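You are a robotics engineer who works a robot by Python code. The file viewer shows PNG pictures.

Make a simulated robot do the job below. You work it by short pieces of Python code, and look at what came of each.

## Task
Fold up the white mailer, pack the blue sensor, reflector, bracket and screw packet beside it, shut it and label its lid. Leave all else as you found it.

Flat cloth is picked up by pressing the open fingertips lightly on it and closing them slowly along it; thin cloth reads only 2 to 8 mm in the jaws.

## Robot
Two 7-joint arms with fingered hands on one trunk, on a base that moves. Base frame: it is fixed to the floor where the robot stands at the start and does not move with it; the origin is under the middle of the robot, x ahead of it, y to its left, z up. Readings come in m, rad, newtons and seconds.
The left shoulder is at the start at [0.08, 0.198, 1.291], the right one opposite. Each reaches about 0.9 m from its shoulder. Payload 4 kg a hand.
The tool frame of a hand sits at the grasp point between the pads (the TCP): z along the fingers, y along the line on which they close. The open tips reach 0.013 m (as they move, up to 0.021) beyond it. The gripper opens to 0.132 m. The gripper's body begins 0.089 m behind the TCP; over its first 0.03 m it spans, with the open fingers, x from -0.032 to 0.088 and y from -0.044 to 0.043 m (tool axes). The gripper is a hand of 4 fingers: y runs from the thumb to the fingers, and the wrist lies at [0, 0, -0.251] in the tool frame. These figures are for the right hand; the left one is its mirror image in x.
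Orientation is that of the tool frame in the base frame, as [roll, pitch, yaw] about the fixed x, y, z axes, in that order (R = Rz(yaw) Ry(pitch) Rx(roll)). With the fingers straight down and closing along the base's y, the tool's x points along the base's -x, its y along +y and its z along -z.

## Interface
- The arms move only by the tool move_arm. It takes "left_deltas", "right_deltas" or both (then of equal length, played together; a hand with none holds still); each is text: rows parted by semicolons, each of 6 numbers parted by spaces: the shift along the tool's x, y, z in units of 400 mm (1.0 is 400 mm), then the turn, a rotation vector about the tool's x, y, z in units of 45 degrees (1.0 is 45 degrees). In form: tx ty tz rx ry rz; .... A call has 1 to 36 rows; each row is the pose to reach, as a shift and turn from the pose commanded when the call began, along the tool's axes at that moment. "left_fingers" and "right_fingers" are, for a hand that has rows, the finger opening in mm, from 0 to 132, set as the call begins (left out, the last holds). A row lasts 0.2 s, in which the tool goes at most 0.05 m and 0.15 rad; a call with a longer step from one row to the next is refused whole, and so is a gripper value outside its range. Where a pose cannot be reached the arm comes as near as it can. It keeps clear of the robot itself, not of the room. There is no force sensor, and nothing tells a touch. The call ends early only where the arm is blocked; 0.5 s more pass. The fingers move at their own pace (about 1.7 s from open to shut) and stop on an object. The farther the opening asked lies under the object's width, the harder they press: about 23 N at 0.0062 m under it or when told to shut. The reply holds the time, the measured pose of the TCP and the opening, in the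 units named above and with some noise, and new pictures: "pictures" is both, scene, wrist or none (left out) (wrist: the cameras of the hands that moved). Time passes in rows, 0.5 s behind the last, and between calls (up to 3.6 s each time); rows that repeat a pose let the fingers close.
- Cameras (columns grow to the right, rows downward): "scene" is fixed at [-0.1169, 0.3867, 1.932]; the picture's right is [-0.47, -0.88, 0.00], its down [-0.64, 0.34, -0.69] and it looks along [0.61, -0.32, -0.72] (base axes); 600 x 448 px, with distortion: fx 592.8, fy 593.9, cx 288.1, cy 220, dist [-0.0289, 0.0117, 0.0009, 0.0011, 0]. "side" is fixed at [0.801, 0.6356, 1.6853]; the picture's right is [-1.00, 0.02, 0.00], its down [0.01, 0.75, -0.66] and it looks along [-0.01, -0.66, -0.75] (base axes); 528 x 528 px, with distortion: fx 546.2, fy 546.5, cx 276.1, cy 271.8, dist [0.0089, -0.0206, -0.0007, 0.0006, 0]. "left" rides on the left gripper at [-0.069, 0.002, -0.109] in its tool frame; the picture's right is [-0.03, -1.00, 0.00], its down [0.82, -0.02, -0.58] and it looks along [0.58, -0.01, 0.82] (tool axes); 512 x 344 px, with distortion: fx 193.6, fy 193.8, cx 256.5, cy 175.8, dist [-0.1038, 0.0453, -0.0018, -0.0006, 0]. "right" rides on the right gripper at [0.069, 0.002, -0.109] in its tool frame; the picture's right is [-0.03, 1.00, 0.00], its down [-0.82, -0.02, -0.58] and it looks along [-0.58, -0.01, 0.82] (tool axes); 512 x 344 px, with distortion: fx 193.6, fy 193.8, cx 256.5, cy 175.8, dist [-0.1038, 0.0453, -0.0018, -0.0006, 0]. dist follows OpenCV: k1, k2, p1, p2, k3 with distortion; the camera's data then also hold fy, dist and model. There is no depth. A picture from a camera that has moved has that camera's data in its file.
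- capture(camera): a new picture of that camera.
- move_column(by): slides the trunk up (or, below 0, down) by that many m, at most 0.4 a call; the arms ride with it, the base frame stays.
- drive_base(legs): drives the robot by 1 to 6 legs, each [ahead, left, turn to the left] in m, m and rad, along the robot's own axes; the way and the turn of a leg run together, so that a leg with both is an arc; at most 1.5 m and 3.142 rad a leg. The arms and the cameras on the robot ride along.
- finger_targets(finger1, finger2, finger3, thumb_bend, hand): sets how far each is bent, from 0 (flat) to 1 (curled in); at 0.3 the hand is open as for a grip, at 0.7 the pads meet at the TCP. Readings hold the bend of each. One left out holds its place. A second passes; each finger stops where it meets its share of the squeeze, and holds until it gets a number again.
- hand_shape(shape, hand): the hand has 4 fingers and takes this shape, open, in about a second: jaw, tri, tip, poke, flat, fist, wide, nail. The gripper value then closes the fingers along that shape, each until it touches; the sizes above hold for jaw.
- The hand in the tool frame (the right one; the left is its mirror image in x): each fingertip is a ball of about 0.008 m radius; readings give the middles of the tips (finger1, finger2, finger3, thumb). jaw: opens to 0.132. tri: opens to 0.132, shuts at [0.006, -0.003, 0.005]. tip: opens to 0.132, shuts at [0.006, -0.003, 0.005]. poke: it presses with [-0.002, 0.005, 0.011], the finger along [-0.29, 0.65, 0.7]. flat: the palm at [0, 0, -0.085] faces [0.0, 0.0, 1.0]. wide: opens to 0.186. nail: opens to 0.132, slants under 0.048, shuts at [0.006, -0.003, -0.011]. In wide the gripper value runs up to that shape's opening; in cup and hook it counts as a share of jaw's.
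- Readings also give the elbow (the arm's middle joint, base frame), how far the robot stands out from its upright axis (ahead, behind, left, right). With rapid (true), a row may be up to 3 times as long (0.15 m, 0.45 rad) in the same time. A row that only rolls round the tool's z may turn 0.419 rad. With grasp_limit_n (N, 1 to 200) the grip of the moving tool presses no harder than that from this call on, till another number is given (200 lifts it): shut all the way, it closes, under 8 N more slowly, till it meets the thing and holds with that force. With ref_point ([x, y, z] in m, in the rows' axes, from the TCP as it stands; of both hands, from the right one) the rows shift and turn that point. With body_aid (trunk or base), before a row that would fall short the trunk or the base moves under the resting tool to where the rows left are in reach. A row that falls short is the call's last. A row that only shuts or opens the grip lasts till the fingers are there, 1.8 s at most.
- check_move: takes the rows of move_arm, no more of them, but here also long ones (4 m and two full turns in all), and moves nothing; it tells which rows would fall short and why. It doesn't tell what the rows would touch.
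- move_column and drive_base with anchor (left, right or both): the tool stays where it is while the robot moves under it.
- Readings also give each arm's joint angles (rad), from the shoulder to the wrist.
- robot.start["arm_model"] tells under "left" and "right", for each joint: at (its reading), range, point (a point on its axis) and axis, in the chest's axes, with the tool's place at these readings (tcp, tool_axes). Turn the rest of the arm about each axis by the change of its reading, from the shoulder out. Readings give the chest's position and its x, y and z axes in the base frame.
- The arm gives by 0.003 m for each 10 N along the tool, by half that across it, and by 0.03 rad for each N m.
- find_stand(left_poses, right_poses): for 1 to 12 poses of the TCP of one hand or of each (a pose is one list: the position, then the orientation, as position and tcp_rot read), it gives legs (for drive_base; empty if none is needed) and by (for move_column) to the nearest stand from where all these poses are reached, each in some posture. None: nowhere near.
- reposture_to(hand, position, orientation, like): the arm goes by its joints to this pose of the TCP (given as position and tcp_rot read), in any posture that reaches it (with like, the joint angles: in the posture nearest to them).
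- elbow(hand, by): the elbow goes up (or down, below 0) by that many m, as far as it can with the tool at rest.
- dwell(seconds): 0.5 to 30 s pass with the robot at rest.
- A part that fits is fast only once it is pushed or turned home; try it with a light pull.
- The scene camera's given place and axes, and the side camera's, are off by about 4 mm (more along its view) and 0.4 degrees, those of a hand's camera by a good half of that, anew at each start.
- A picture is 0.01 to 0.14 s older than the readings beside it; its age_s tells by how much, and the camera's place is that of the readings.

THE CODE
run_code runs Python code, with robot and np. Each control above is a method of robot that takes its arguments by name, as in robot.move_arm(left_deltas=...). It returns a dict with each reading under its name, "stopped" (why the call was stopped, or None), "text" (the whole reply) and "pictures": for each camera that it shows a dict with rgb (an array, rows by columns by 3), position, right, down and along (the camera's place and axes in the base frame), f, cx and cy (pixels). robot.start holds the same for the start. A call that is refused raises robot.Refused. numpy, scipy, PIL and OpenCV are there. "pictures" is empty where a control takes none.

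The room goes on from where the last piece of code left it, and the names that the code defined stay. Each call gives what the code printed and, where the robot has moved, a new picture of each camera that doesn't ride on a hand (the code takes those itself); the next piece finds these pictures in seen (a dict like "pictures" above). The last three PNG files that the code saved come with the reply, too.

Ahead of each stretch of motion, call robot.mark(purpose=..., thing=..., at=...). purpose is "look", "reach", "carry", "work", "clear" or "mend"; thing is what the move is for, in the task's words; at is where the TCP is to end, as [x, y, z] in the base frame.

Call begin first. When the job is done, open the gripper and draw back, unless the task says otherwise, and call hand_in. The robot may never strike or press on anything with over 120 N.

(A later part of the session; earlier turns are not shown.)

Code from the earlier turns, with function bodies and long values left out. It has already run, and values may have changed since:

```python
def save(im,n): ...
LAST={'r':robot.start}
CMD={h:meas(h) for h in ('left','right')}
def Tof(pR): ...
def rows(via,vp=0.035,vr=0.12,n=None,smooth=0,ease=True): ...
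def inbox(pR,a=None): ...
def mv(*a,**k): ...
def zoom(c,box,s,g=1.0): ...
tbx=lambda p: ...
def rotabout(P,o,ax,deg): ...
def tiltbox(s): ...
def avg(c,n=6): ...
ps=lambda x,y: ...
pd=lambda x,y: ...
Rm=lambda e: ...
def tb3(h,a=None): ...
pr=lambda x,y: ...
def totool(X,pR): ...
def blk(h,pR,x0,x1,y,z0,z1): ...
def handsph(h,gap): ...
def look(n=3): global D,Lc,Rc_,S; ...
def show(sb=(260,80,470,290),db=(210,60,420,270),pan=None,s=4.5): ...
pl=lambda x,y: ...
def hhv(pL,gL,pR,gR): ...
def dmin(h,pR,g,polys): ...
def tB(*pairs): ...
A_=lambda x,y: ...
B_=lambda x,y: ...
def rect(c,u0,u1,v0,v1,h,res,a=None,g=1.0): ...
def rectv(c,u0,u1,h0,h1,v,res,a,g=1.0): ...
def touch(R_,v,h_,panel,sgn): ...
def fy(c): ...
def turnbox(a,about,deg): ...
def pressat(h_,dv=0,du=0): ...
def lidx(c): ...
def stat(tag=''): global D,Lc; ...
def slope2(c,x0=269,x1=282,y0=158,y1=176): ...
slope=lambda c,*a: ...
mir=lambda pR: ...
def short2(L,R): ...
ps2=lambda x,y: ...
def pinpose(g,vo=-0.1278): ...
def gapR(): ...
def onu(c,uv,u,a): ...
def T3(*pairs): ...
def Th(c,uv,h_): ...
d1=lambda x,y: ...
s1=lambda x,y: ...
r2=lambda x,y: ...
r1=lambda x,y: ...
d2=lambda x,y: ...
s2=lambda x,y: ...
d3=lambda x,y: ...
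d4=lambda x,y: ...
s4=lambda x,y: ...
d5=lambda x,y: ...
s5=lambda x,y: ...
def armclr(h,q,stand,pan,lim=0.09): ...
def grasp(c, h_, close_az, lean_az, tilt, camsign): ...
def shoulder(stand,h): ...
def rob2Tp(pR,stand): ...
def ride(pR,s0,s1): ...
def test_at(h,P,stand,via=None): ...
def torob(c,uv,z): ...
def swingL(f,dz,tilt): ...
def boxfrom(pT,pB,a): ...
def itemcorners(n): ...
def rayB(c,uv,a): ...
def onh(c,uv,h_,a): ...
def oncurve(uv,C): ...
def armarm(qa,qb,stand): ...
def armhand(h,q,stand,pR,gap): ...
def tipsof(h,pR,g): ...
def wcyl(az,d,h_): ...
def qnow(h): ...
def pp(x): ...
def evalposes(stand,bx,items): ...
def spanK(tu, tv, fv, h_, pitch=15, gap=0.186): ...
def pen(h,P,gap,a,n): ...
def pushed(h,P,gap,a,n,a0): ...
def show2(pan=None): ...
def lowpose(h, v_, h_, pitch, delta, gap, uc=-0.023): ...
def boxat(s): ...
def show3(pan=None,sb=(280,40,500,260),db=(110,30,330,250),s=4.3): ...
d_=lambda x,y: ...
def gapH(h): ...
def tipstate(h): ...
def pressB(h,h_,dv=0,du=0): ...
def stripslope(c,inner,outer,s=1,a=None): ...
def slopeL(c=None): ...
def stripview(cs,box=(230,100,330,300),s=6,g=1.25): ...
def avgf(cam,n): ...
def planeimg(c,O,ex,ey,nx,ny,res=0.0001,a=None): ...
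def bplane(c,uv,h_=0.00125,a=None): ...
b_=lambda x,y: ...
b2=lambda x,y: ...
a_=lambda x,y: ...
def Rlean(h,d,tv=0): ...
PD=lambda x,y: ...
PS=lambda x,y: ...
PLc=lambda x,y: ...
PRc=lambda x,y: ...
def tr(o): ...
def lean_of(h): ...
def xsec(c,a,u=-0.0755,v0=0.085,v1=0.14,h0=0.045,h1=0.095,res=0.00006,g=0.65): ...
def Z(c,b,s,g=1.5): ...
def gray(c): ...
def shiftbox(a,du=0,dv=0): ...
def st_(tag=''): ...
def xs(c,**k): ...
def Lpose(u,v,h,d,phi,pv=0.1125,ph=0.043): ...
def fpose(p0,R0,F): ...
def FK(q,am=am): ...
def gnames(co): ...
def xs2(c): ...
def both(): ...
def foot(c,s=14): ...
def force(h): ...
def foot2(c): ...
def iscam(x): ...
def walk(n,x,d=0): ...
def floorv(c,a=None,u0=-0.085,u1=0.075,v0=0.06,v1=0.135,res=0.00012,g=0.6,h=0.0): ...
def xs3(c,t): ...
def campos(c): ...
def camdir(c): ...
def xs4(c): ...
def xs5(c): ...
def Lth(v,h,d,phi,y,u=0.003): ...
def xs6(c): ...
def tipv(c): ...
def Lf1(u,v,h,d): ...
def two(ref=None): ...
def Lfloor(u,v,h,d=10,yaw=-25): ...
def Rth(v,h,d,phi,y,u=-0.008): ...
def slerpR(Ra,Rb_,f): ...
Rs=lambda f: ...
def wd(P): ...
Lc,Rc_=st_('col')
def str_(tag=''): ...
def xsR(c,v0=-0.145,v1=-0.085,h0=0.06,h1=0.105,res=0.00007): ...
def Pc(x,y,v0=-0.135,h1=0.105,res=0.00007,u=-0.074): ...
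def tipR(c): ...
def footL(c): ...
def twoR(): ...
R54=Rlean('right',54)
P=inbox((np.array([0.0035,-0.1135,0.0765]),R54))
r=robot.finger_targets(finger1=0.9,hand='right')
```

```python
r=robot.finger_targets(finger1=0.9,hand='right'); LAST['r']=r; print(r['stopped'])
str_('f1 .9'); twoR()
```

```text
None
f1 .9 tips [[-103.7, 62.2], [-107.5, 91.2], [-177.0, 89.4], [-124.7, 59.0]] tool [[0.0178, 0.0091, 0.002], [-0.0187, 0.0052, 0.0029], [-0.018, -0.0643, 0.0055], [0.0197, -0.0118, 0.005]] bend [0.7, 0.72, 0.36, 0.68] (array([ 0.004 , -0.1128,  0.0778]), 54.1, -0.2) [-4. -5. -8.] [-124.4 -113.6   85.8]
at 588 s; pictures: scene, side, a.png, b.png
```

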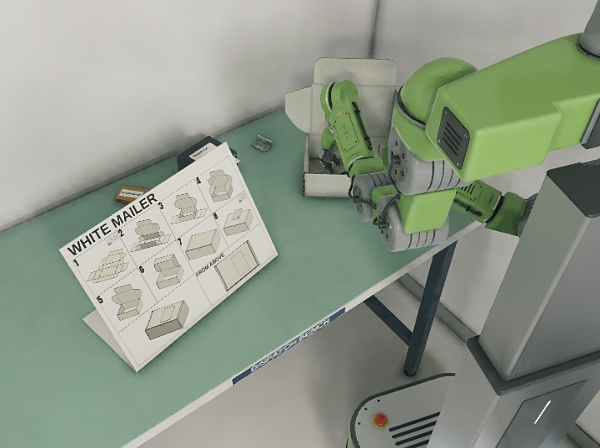

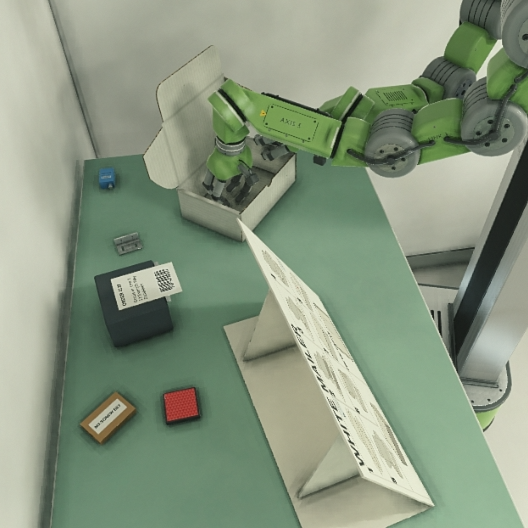

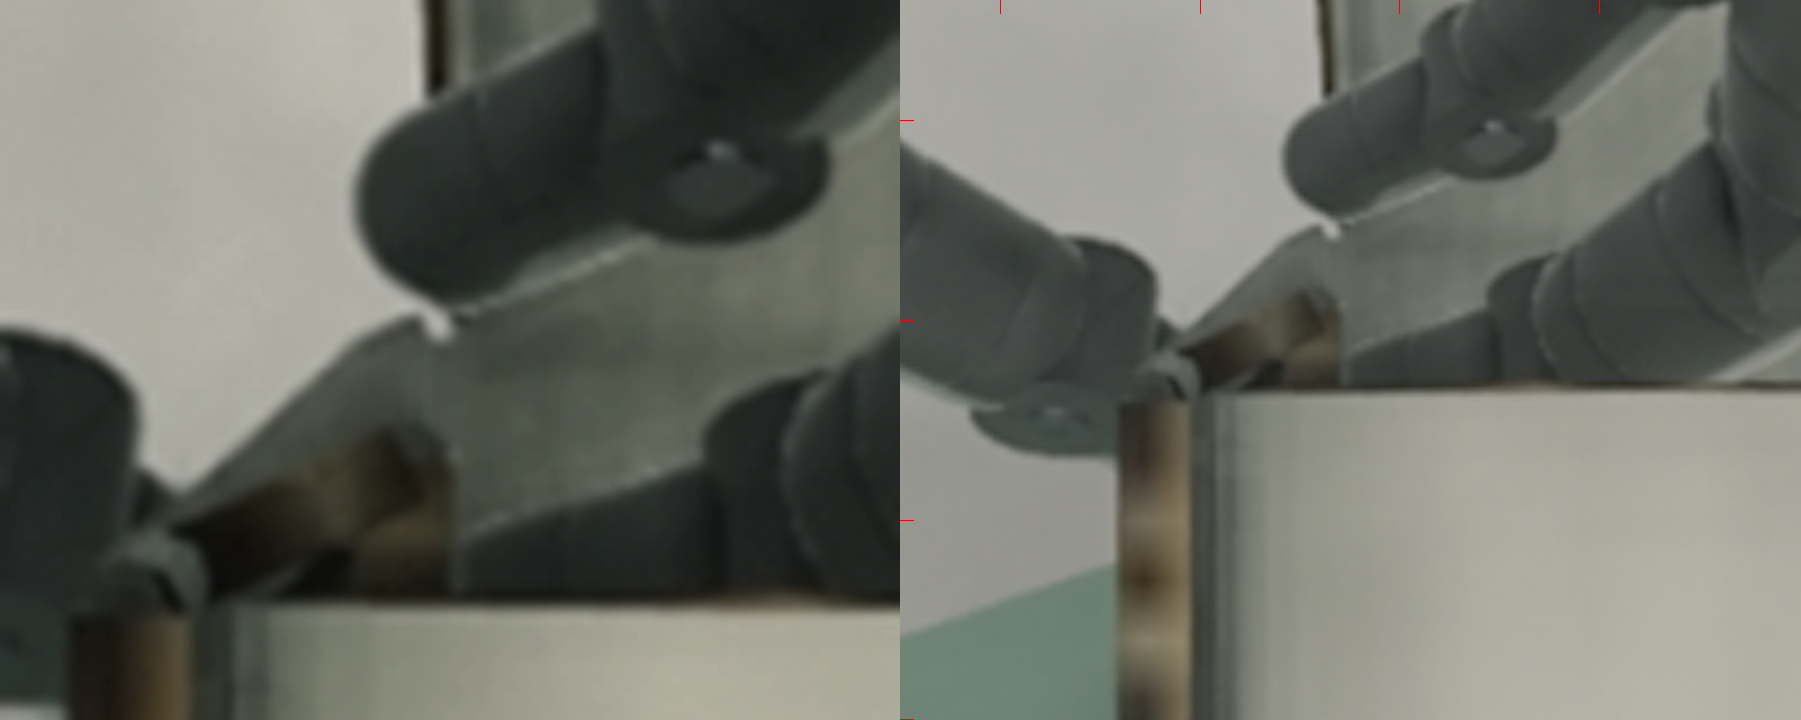

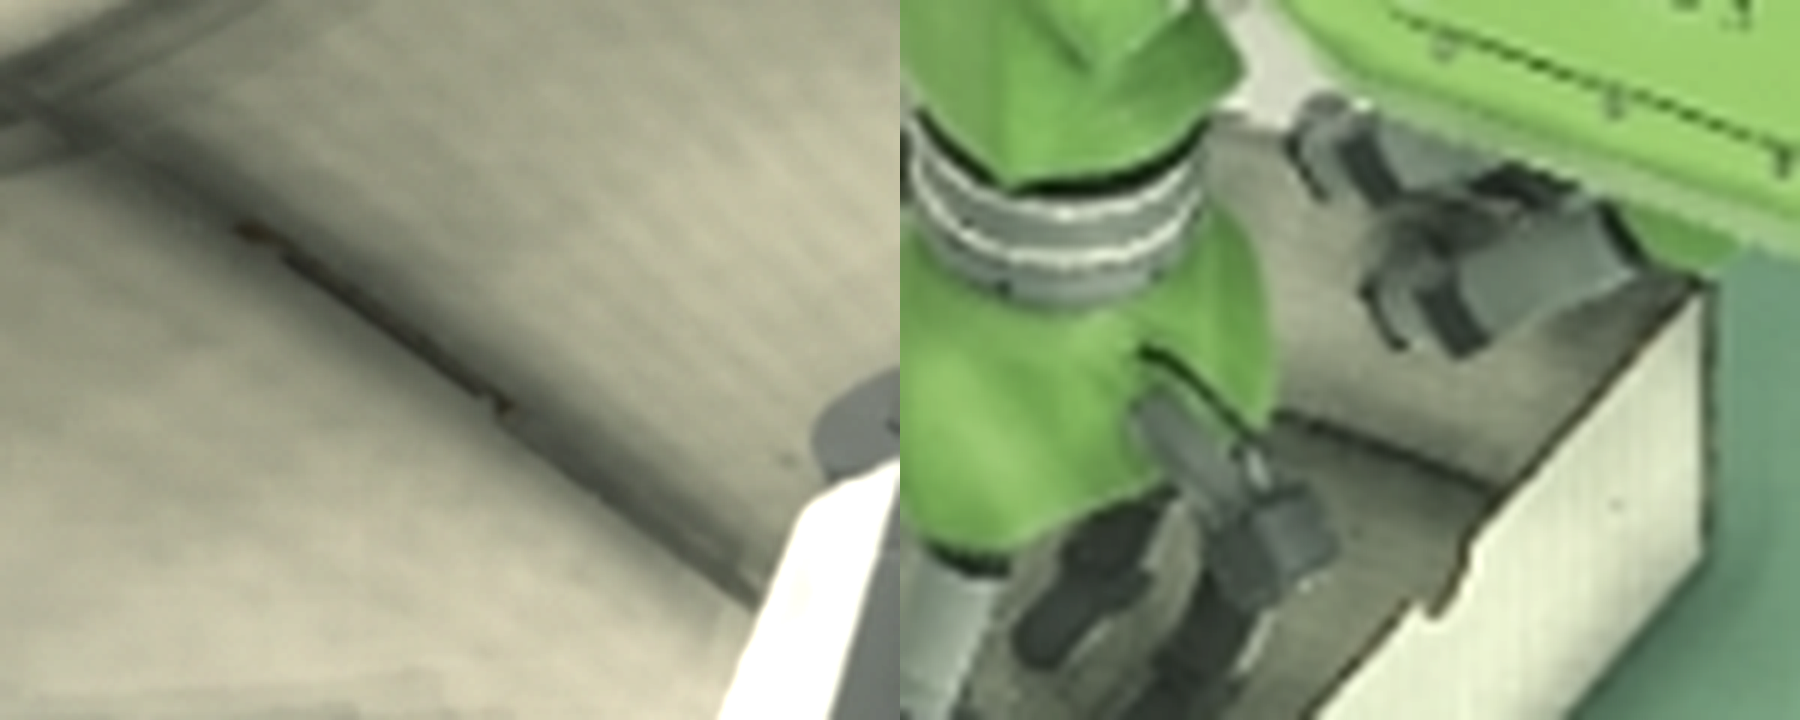

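```python
r=robot.finger_targets(finger2=0.7365,hand='right'); LAST['r']=r; print(r['stopped'])
str_('f2'); twoR()
```

```text
None
f2 tips [[-103.7, 62.2], [-110.2, 91.9], [-176.9, 89.4], [-124.6, 59.0]] tool [[0.0178, 0.0091, 0.002], [-0.018, 0.0024, 0.0007], [-0.018, -0.0643, 0.0055], [0.0197, -0.0118, 0.005]] bend [0.7, 0.73, 0.36, 0.68] (array([ 0.004 , -0.1127,  0.0778]), 54.0, -0.2) [-4. -5. -8.] [-124.4 -113.5   85.8]
at 589 s; pictures: scene, side, a.png, b.png
```

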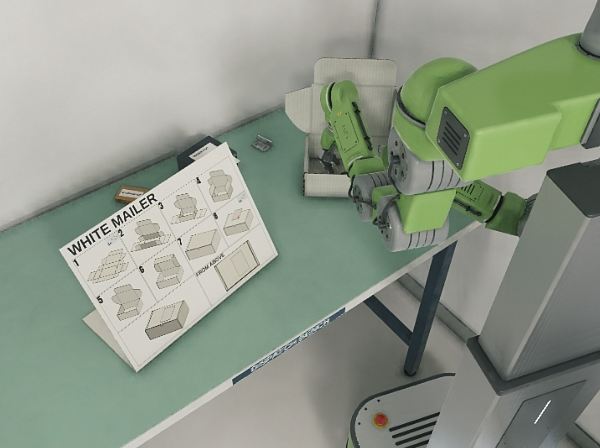

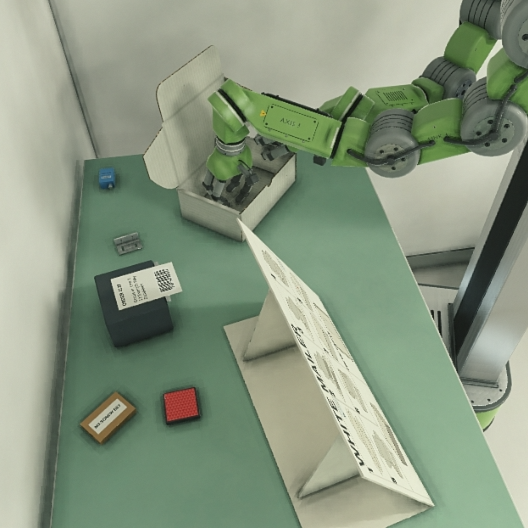

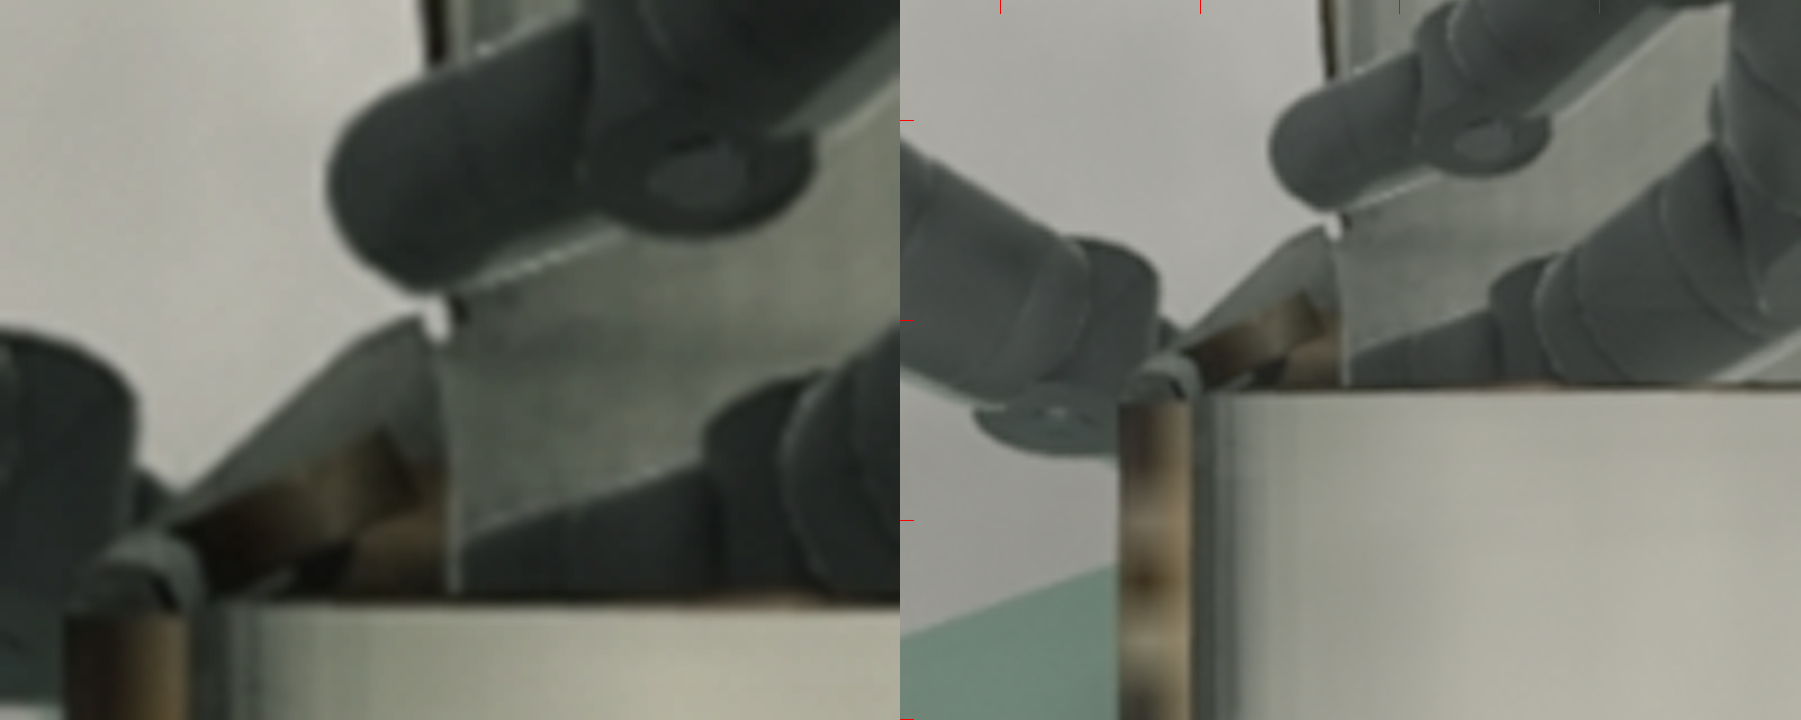

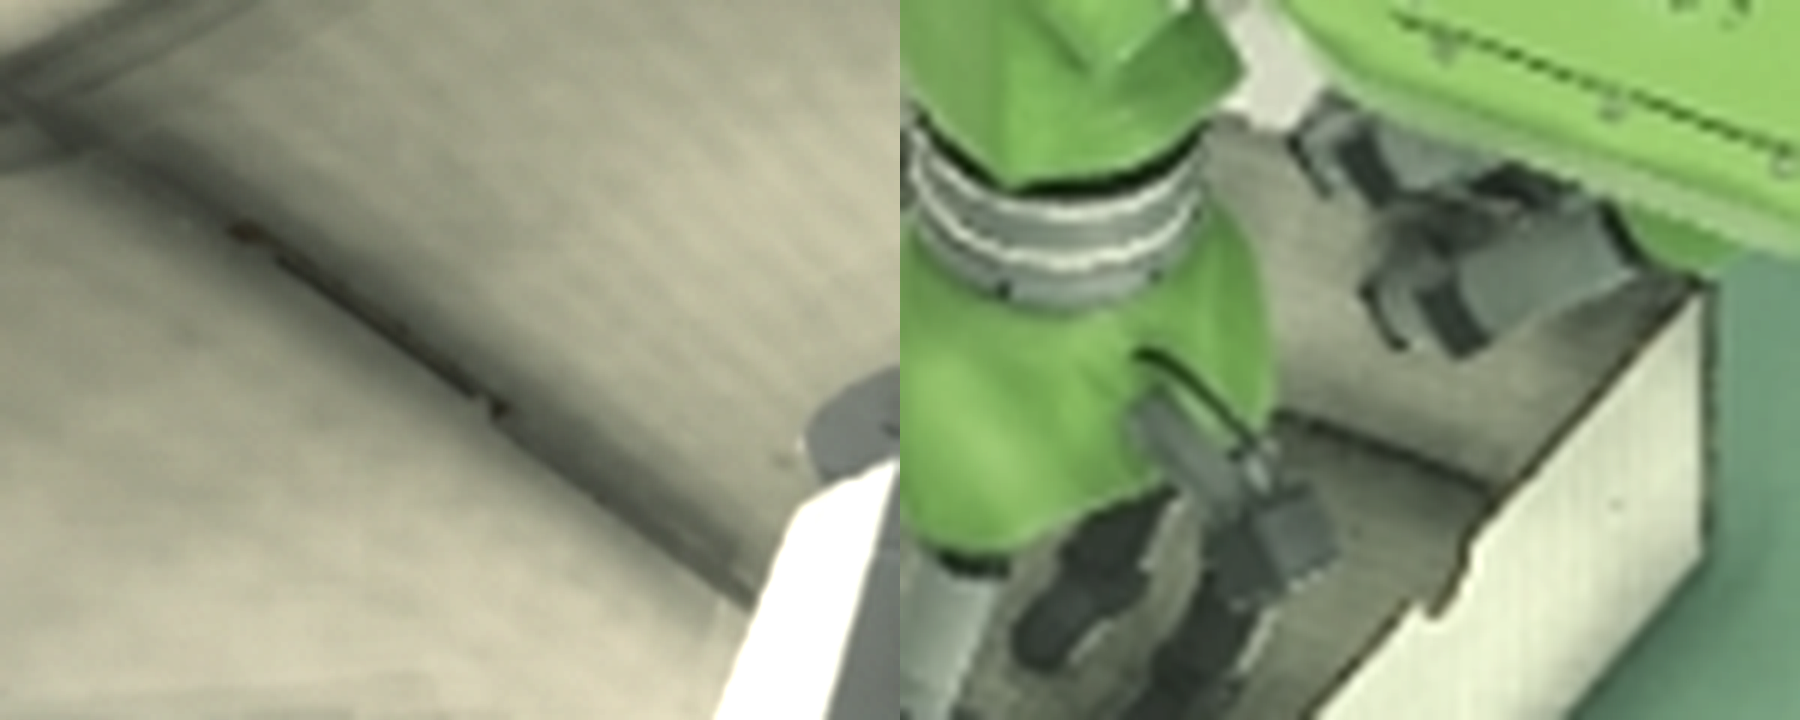

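```python
r=robot.finger_targets(finger2=0.749,hand='right'); LAST['r']=r; print(r['stopped'])
str_('f2'); twoR()
```

```text
None
f2 tips [[-103.7, 62.2], [-111.5, 92.1], [-176.9, 89.4], [-124.6, 59.0]] tool [[0.0178, 0.0091, 0.002], [-0.0185, 0.0011, 0.0011], [-0.018, -0.0643, 0.0055], [0.0197, -0.0118, 0.005]] bend [0.7, 0.74, 0.36, 0.68] (array([ 0.004 , -0.1127,  0.0778]), 54.0, -0.2) [-4. -5. -8.] [-124.4 -113.6   85.8]
at 590 s; pictures: scene, side, a.png, b.png
```

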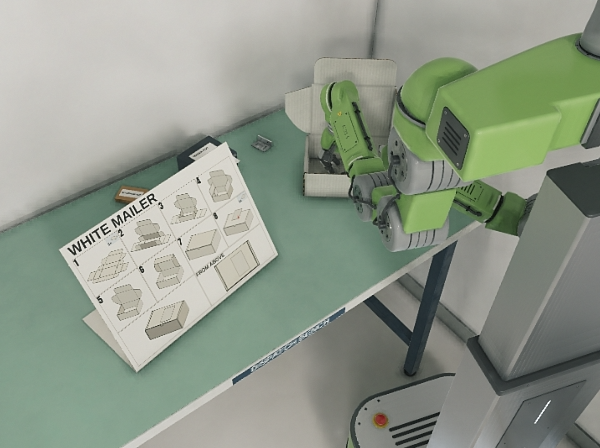

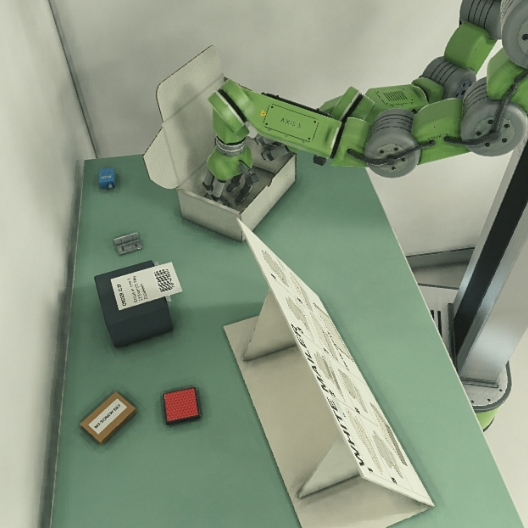

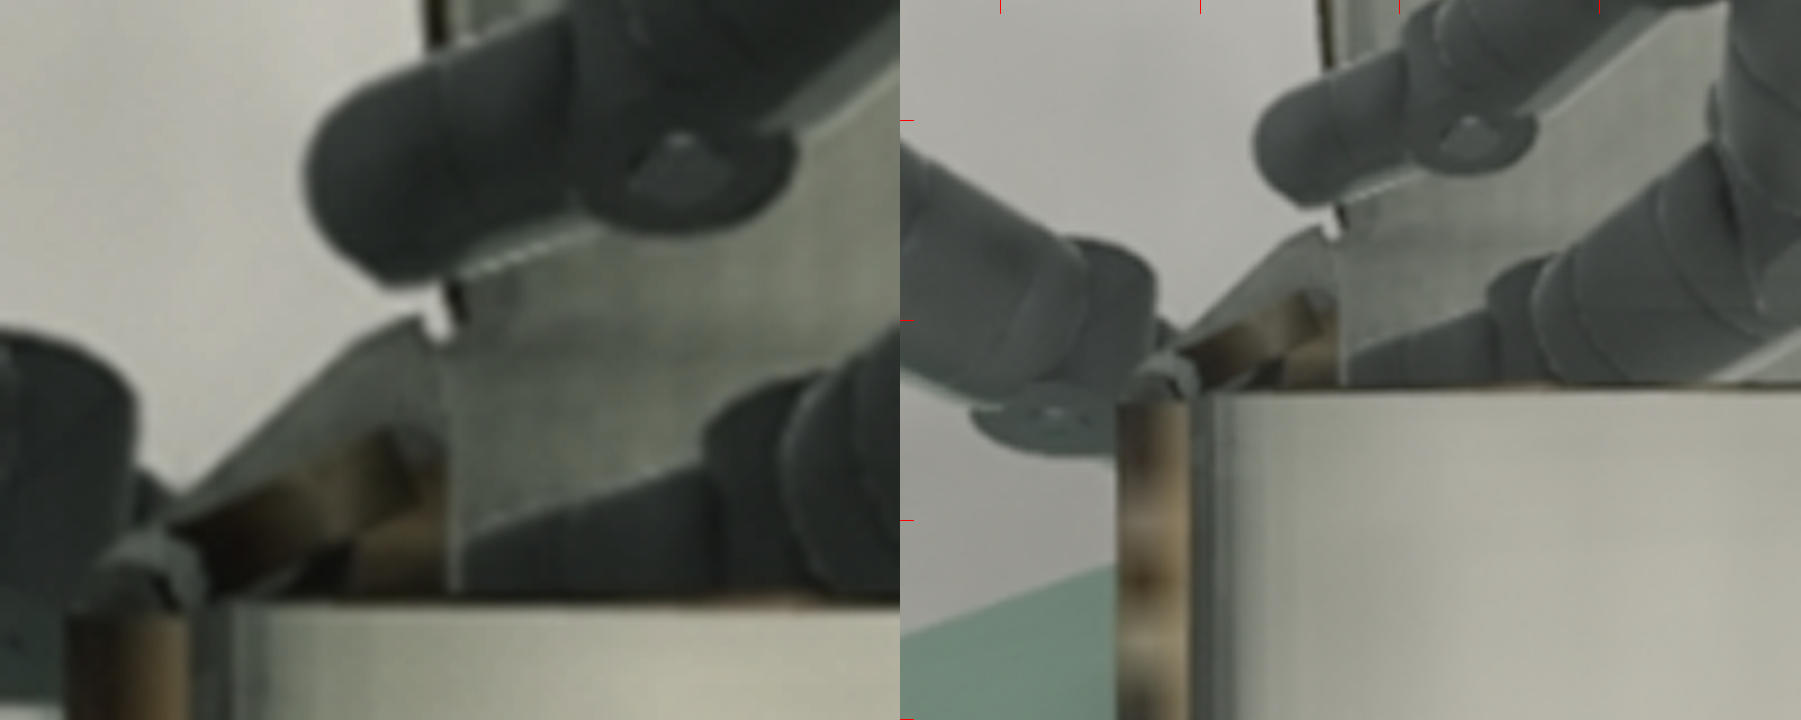

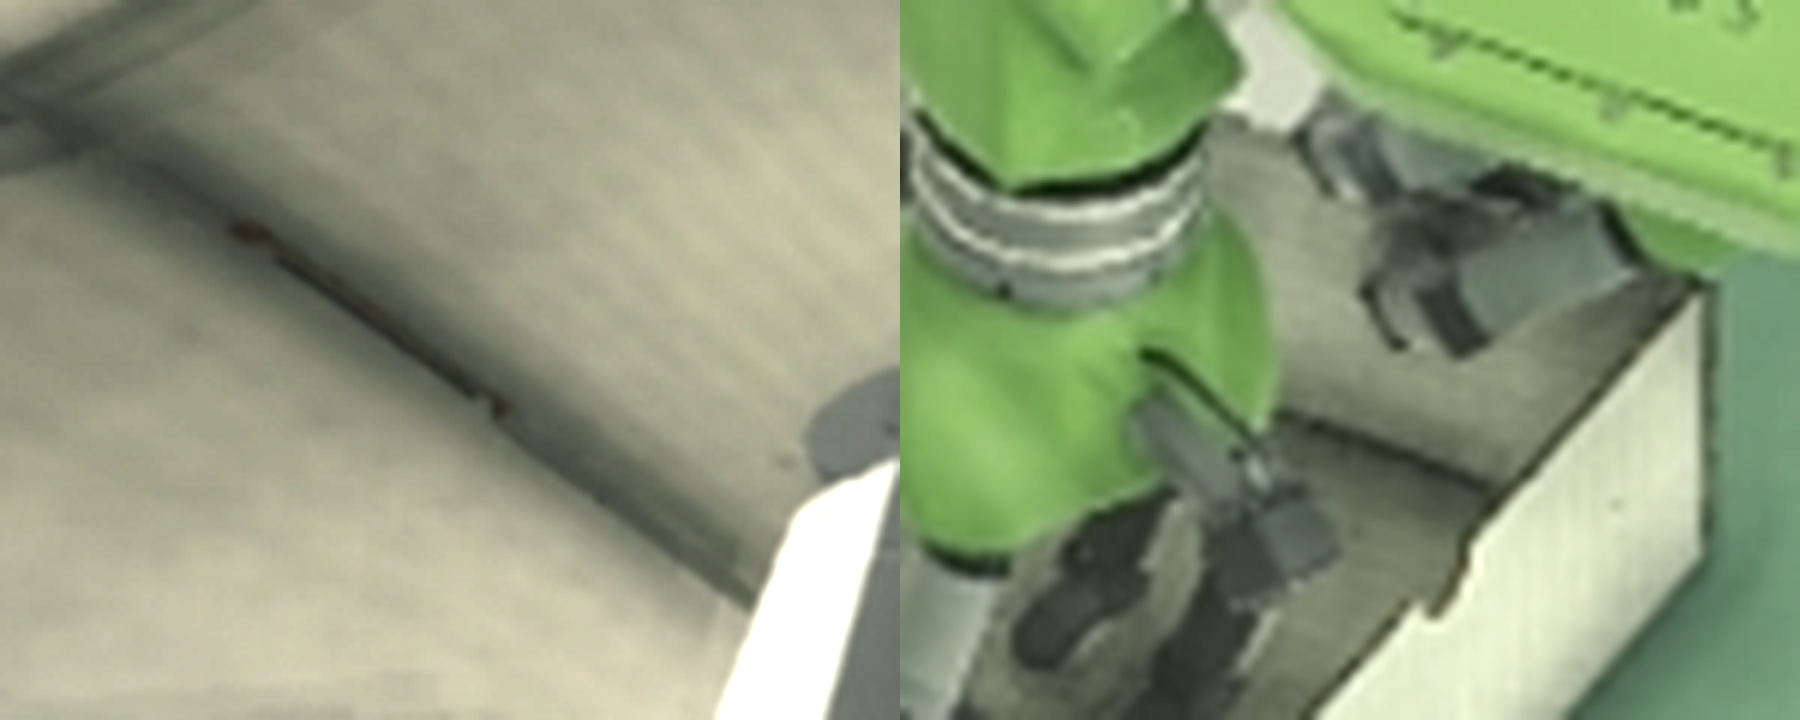

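```python
R54=Rlean('right',54)
def pressR(h,n=3,u=0.0035,v=-0.1135):
    a=Tof(CMD['right']); b=inbox(((u,v,h),R54))
    return mv(R=rows([a,b],0.05,0.15,n))
```

```text
at 590 s; pictures: none, as the robot has not moved
```

```python
r=pressR(0.0665,4)
str_('p1'); twoR()
```

```text
TEXT ["right joints allow a turn about the tool's z of: [2.793, -3.142]"]
rows 4 clock 591.6
right T [ 0.1236 -0.1169  0.0729] err mm [0.9 0.9 6.4] deg [-0.2 -0.4 -0. ] open 0.006 q [-0.812, -0.168, 0.545, 1.454, -0.344, -1.705, 0.079]
p1 tips [[-104.0, 56.9], [-111.2, 87.7], [-176.5, 84.2], [-124.3, 53.9]] tool [[0.0181, 0.0082, 0.0022], [-0.0183, 0.001, 0.0001], [-0.018, -0.0643, 0.0055], [0.0199, -0.0121, 0.0048]] bend [0.71, 0.74, 0.36, 0.68] (array([ 0.0036, -0.1122,  0.0729]), 54.4, 0.0) [-10.  -9. -36.] [-124.4 -112.6   79.7]
at 592 s; pictures: scene, side, a.png, b.png
```

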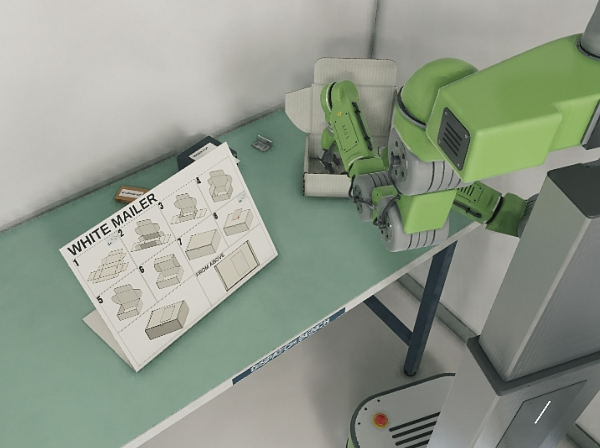

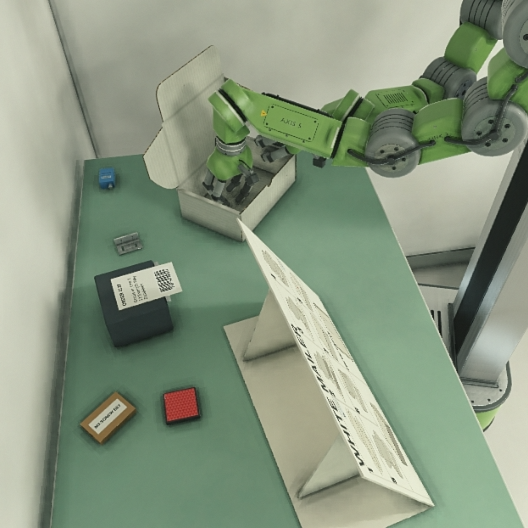

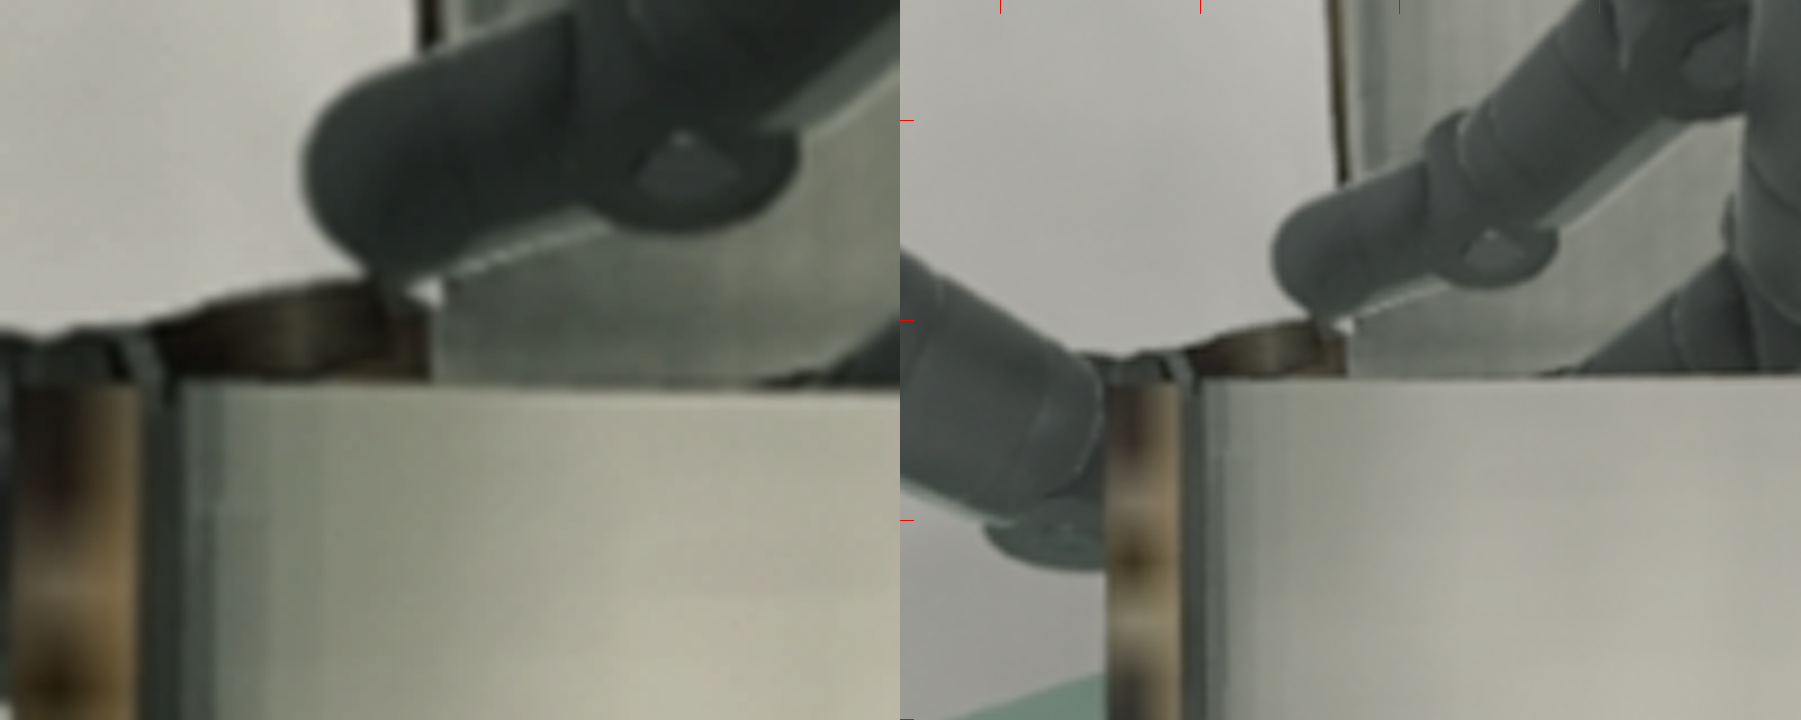

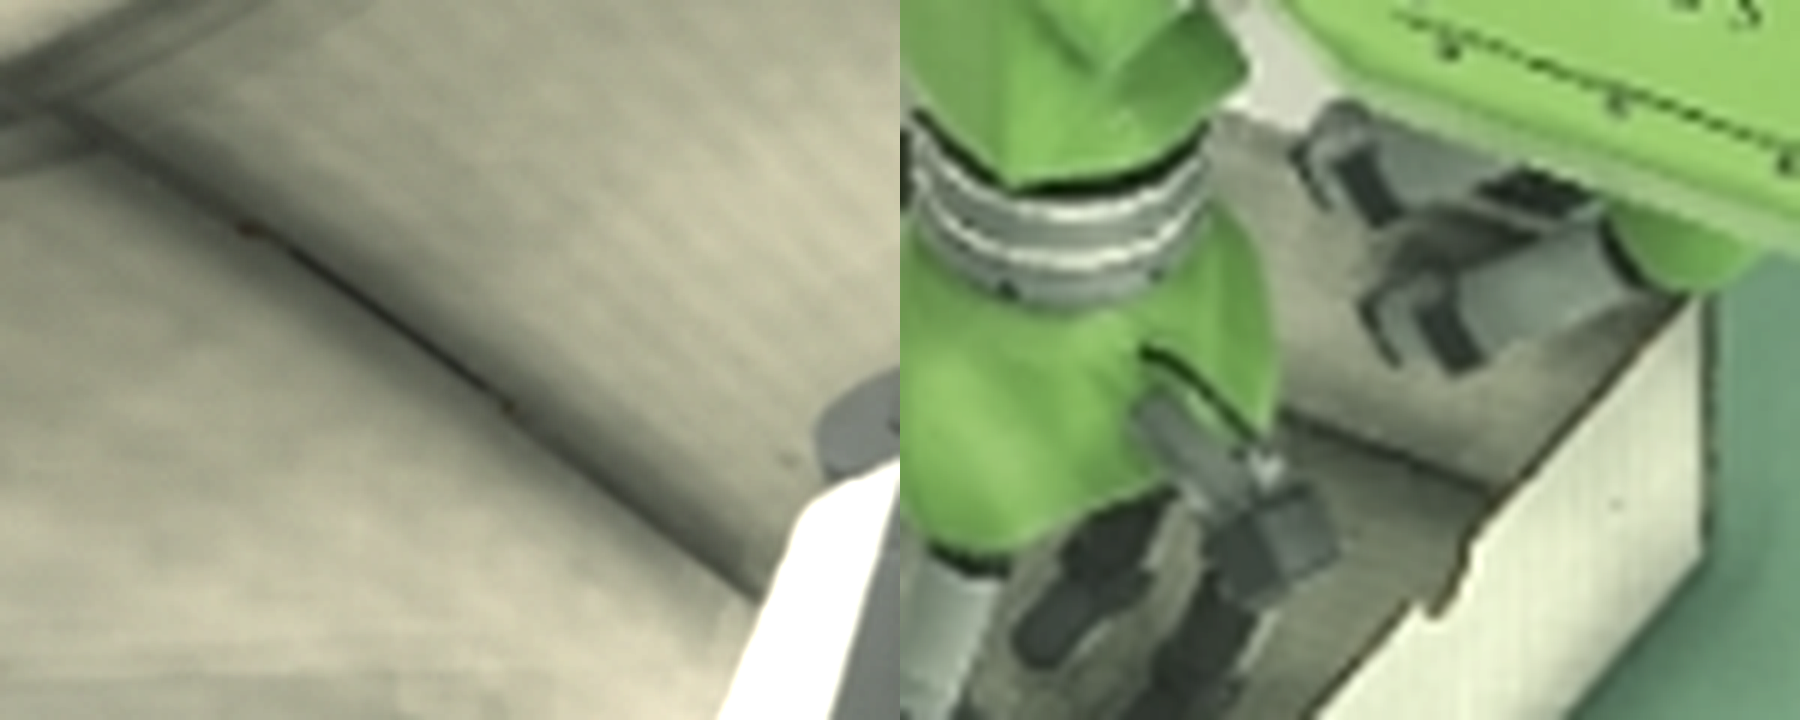

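```python
r=pressR(0.063,2)
str_('p2'); twoR()
```

```text
TEXT ["right joints allow a turn about the tool's z of: [2.793, -3.142]"]
rows 2 clock 592.5
right T [ 0.1237 -0.1165  0.0725] err mm [1.  1.3 9.5] deg [-0.4 -0.6 -0. ] open 0.0061 q [-0.813, -0.168, 0.541, 1.45, -0.351, -1.7, 0.082]
p2 tips [[-103.7, 56.5], [-112.1, 87.1], [-176.2, 83.9], [-124.4, 53.5]] tool [[0.0181, 0.0082, 0.0022], [-0.0178, -0.0002, -0.0001], [-0.018, -0.0643, 0.0055], [0.0189, -0.0126, 0.0061]] bend [0.71, 0.74, 0.36, 0.68] (array([ 0.0034, -0.1119,  0.0725]), 54.7, 0.0) [-14. -11. -53.] [-123.5 -111.2   78.6]
at 593 s; pictures: scene, side, a.png, b.png
```

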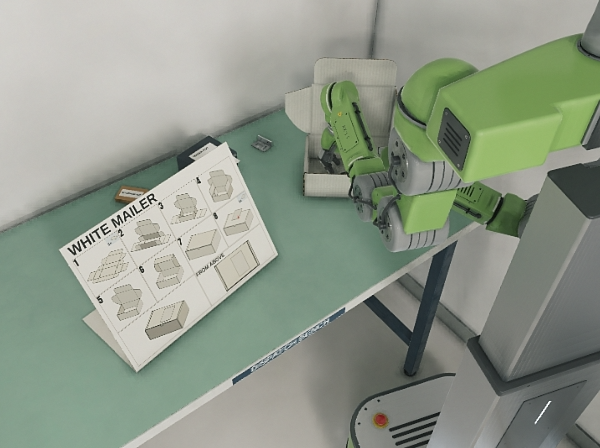

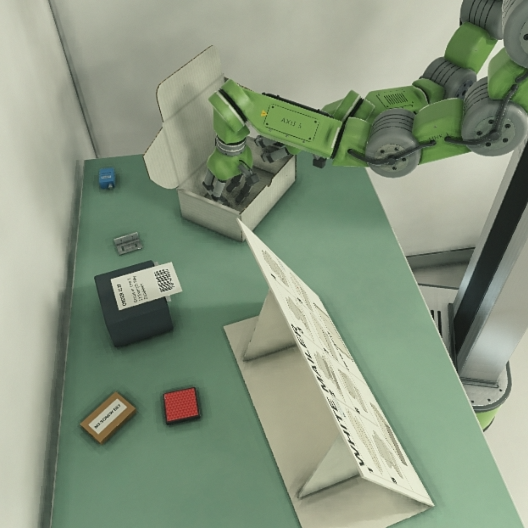

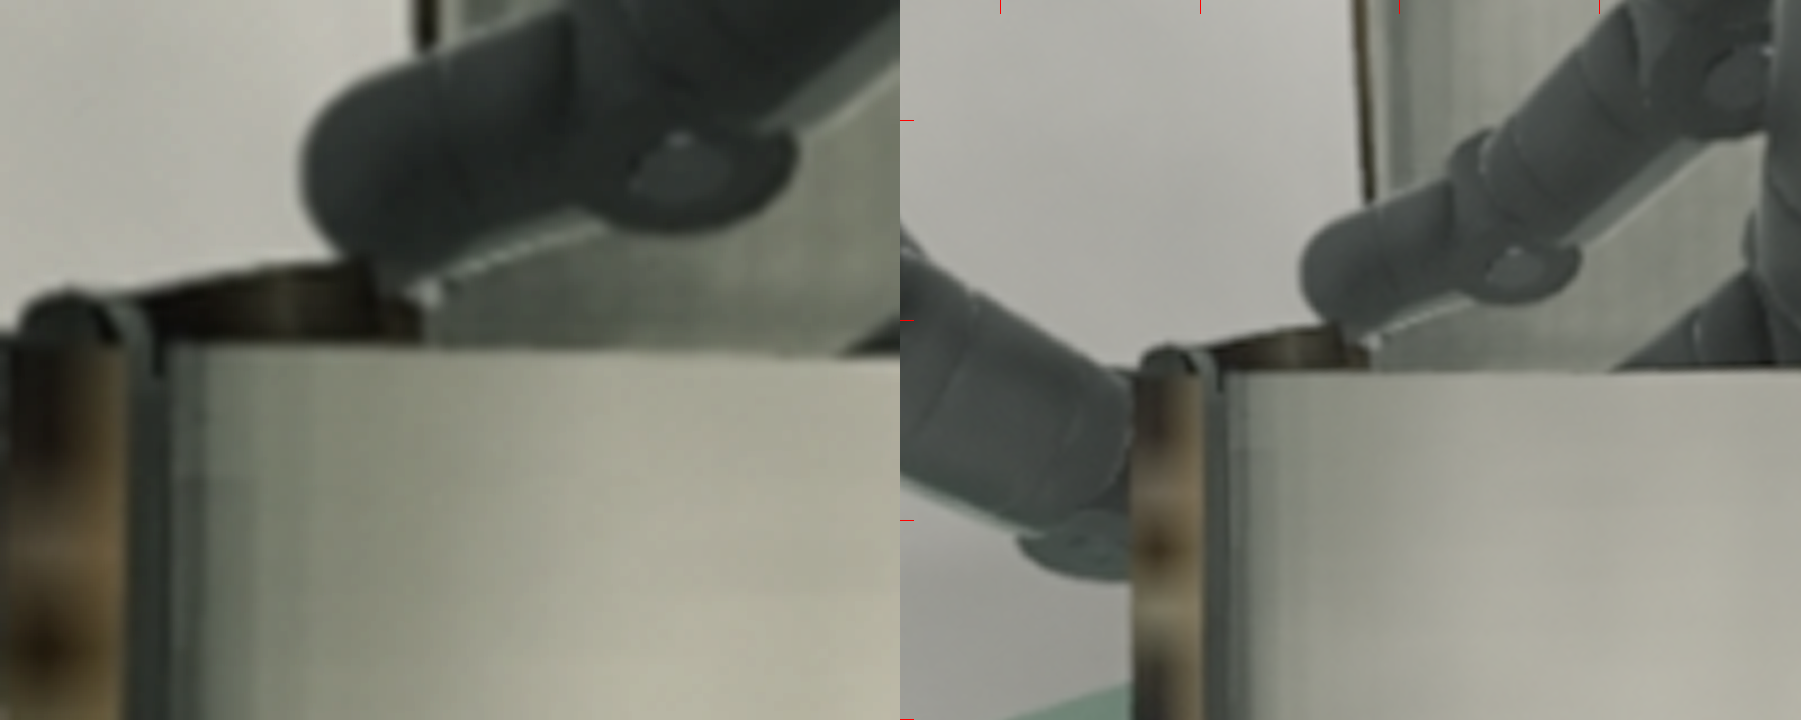

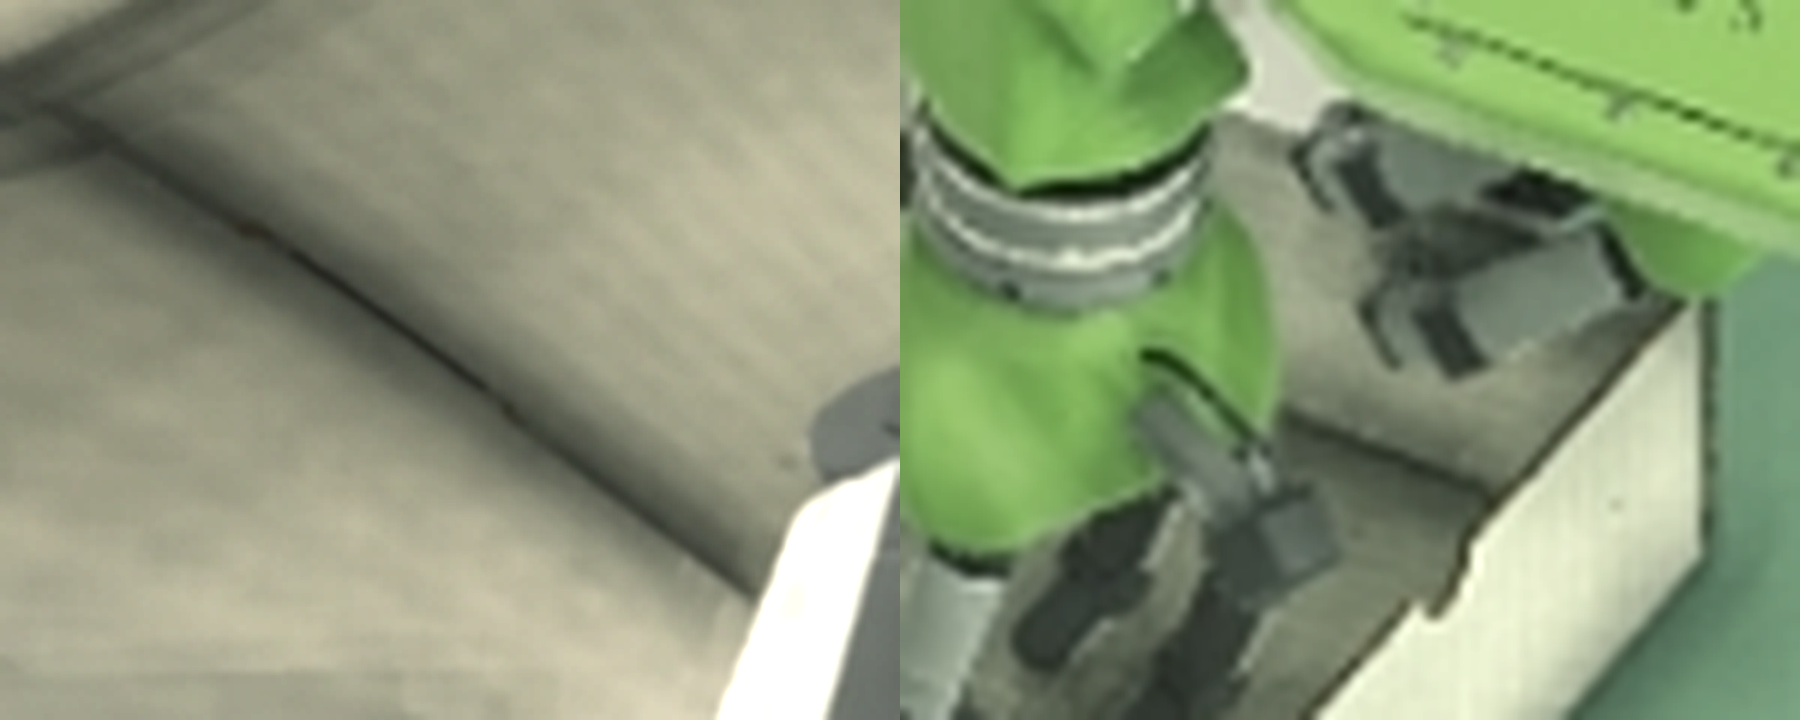

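```python
r=robot.finger_targets(finger1=0.57,thumb_bend=0.62,hand='right'); LAST['r']=r; print(r['stopped'])
str_('rel'); twoR()
```

```text
None
rel tips [[-83.1, 57.7], [-111.6, 88.1], [-176.1, 84.3], [-134.2, 54.8]] tool [[0.0178, 0.0286, 0.0014], [-0.0178, 0.0002, -0.0009], [-0.018, -0.0643, 0.0055], [0.019, -0.0225, 0.0044]] bend [0.59, 0.75, 0.36, 0.61] (array([ 0.0043, -0.1118,  0.073 ]), 54.9, 0.1) [-19. -12. -57.] [-124.1 -111.1   78. ]
at 594 s; pictures: scene, side, a.png, b.png
```

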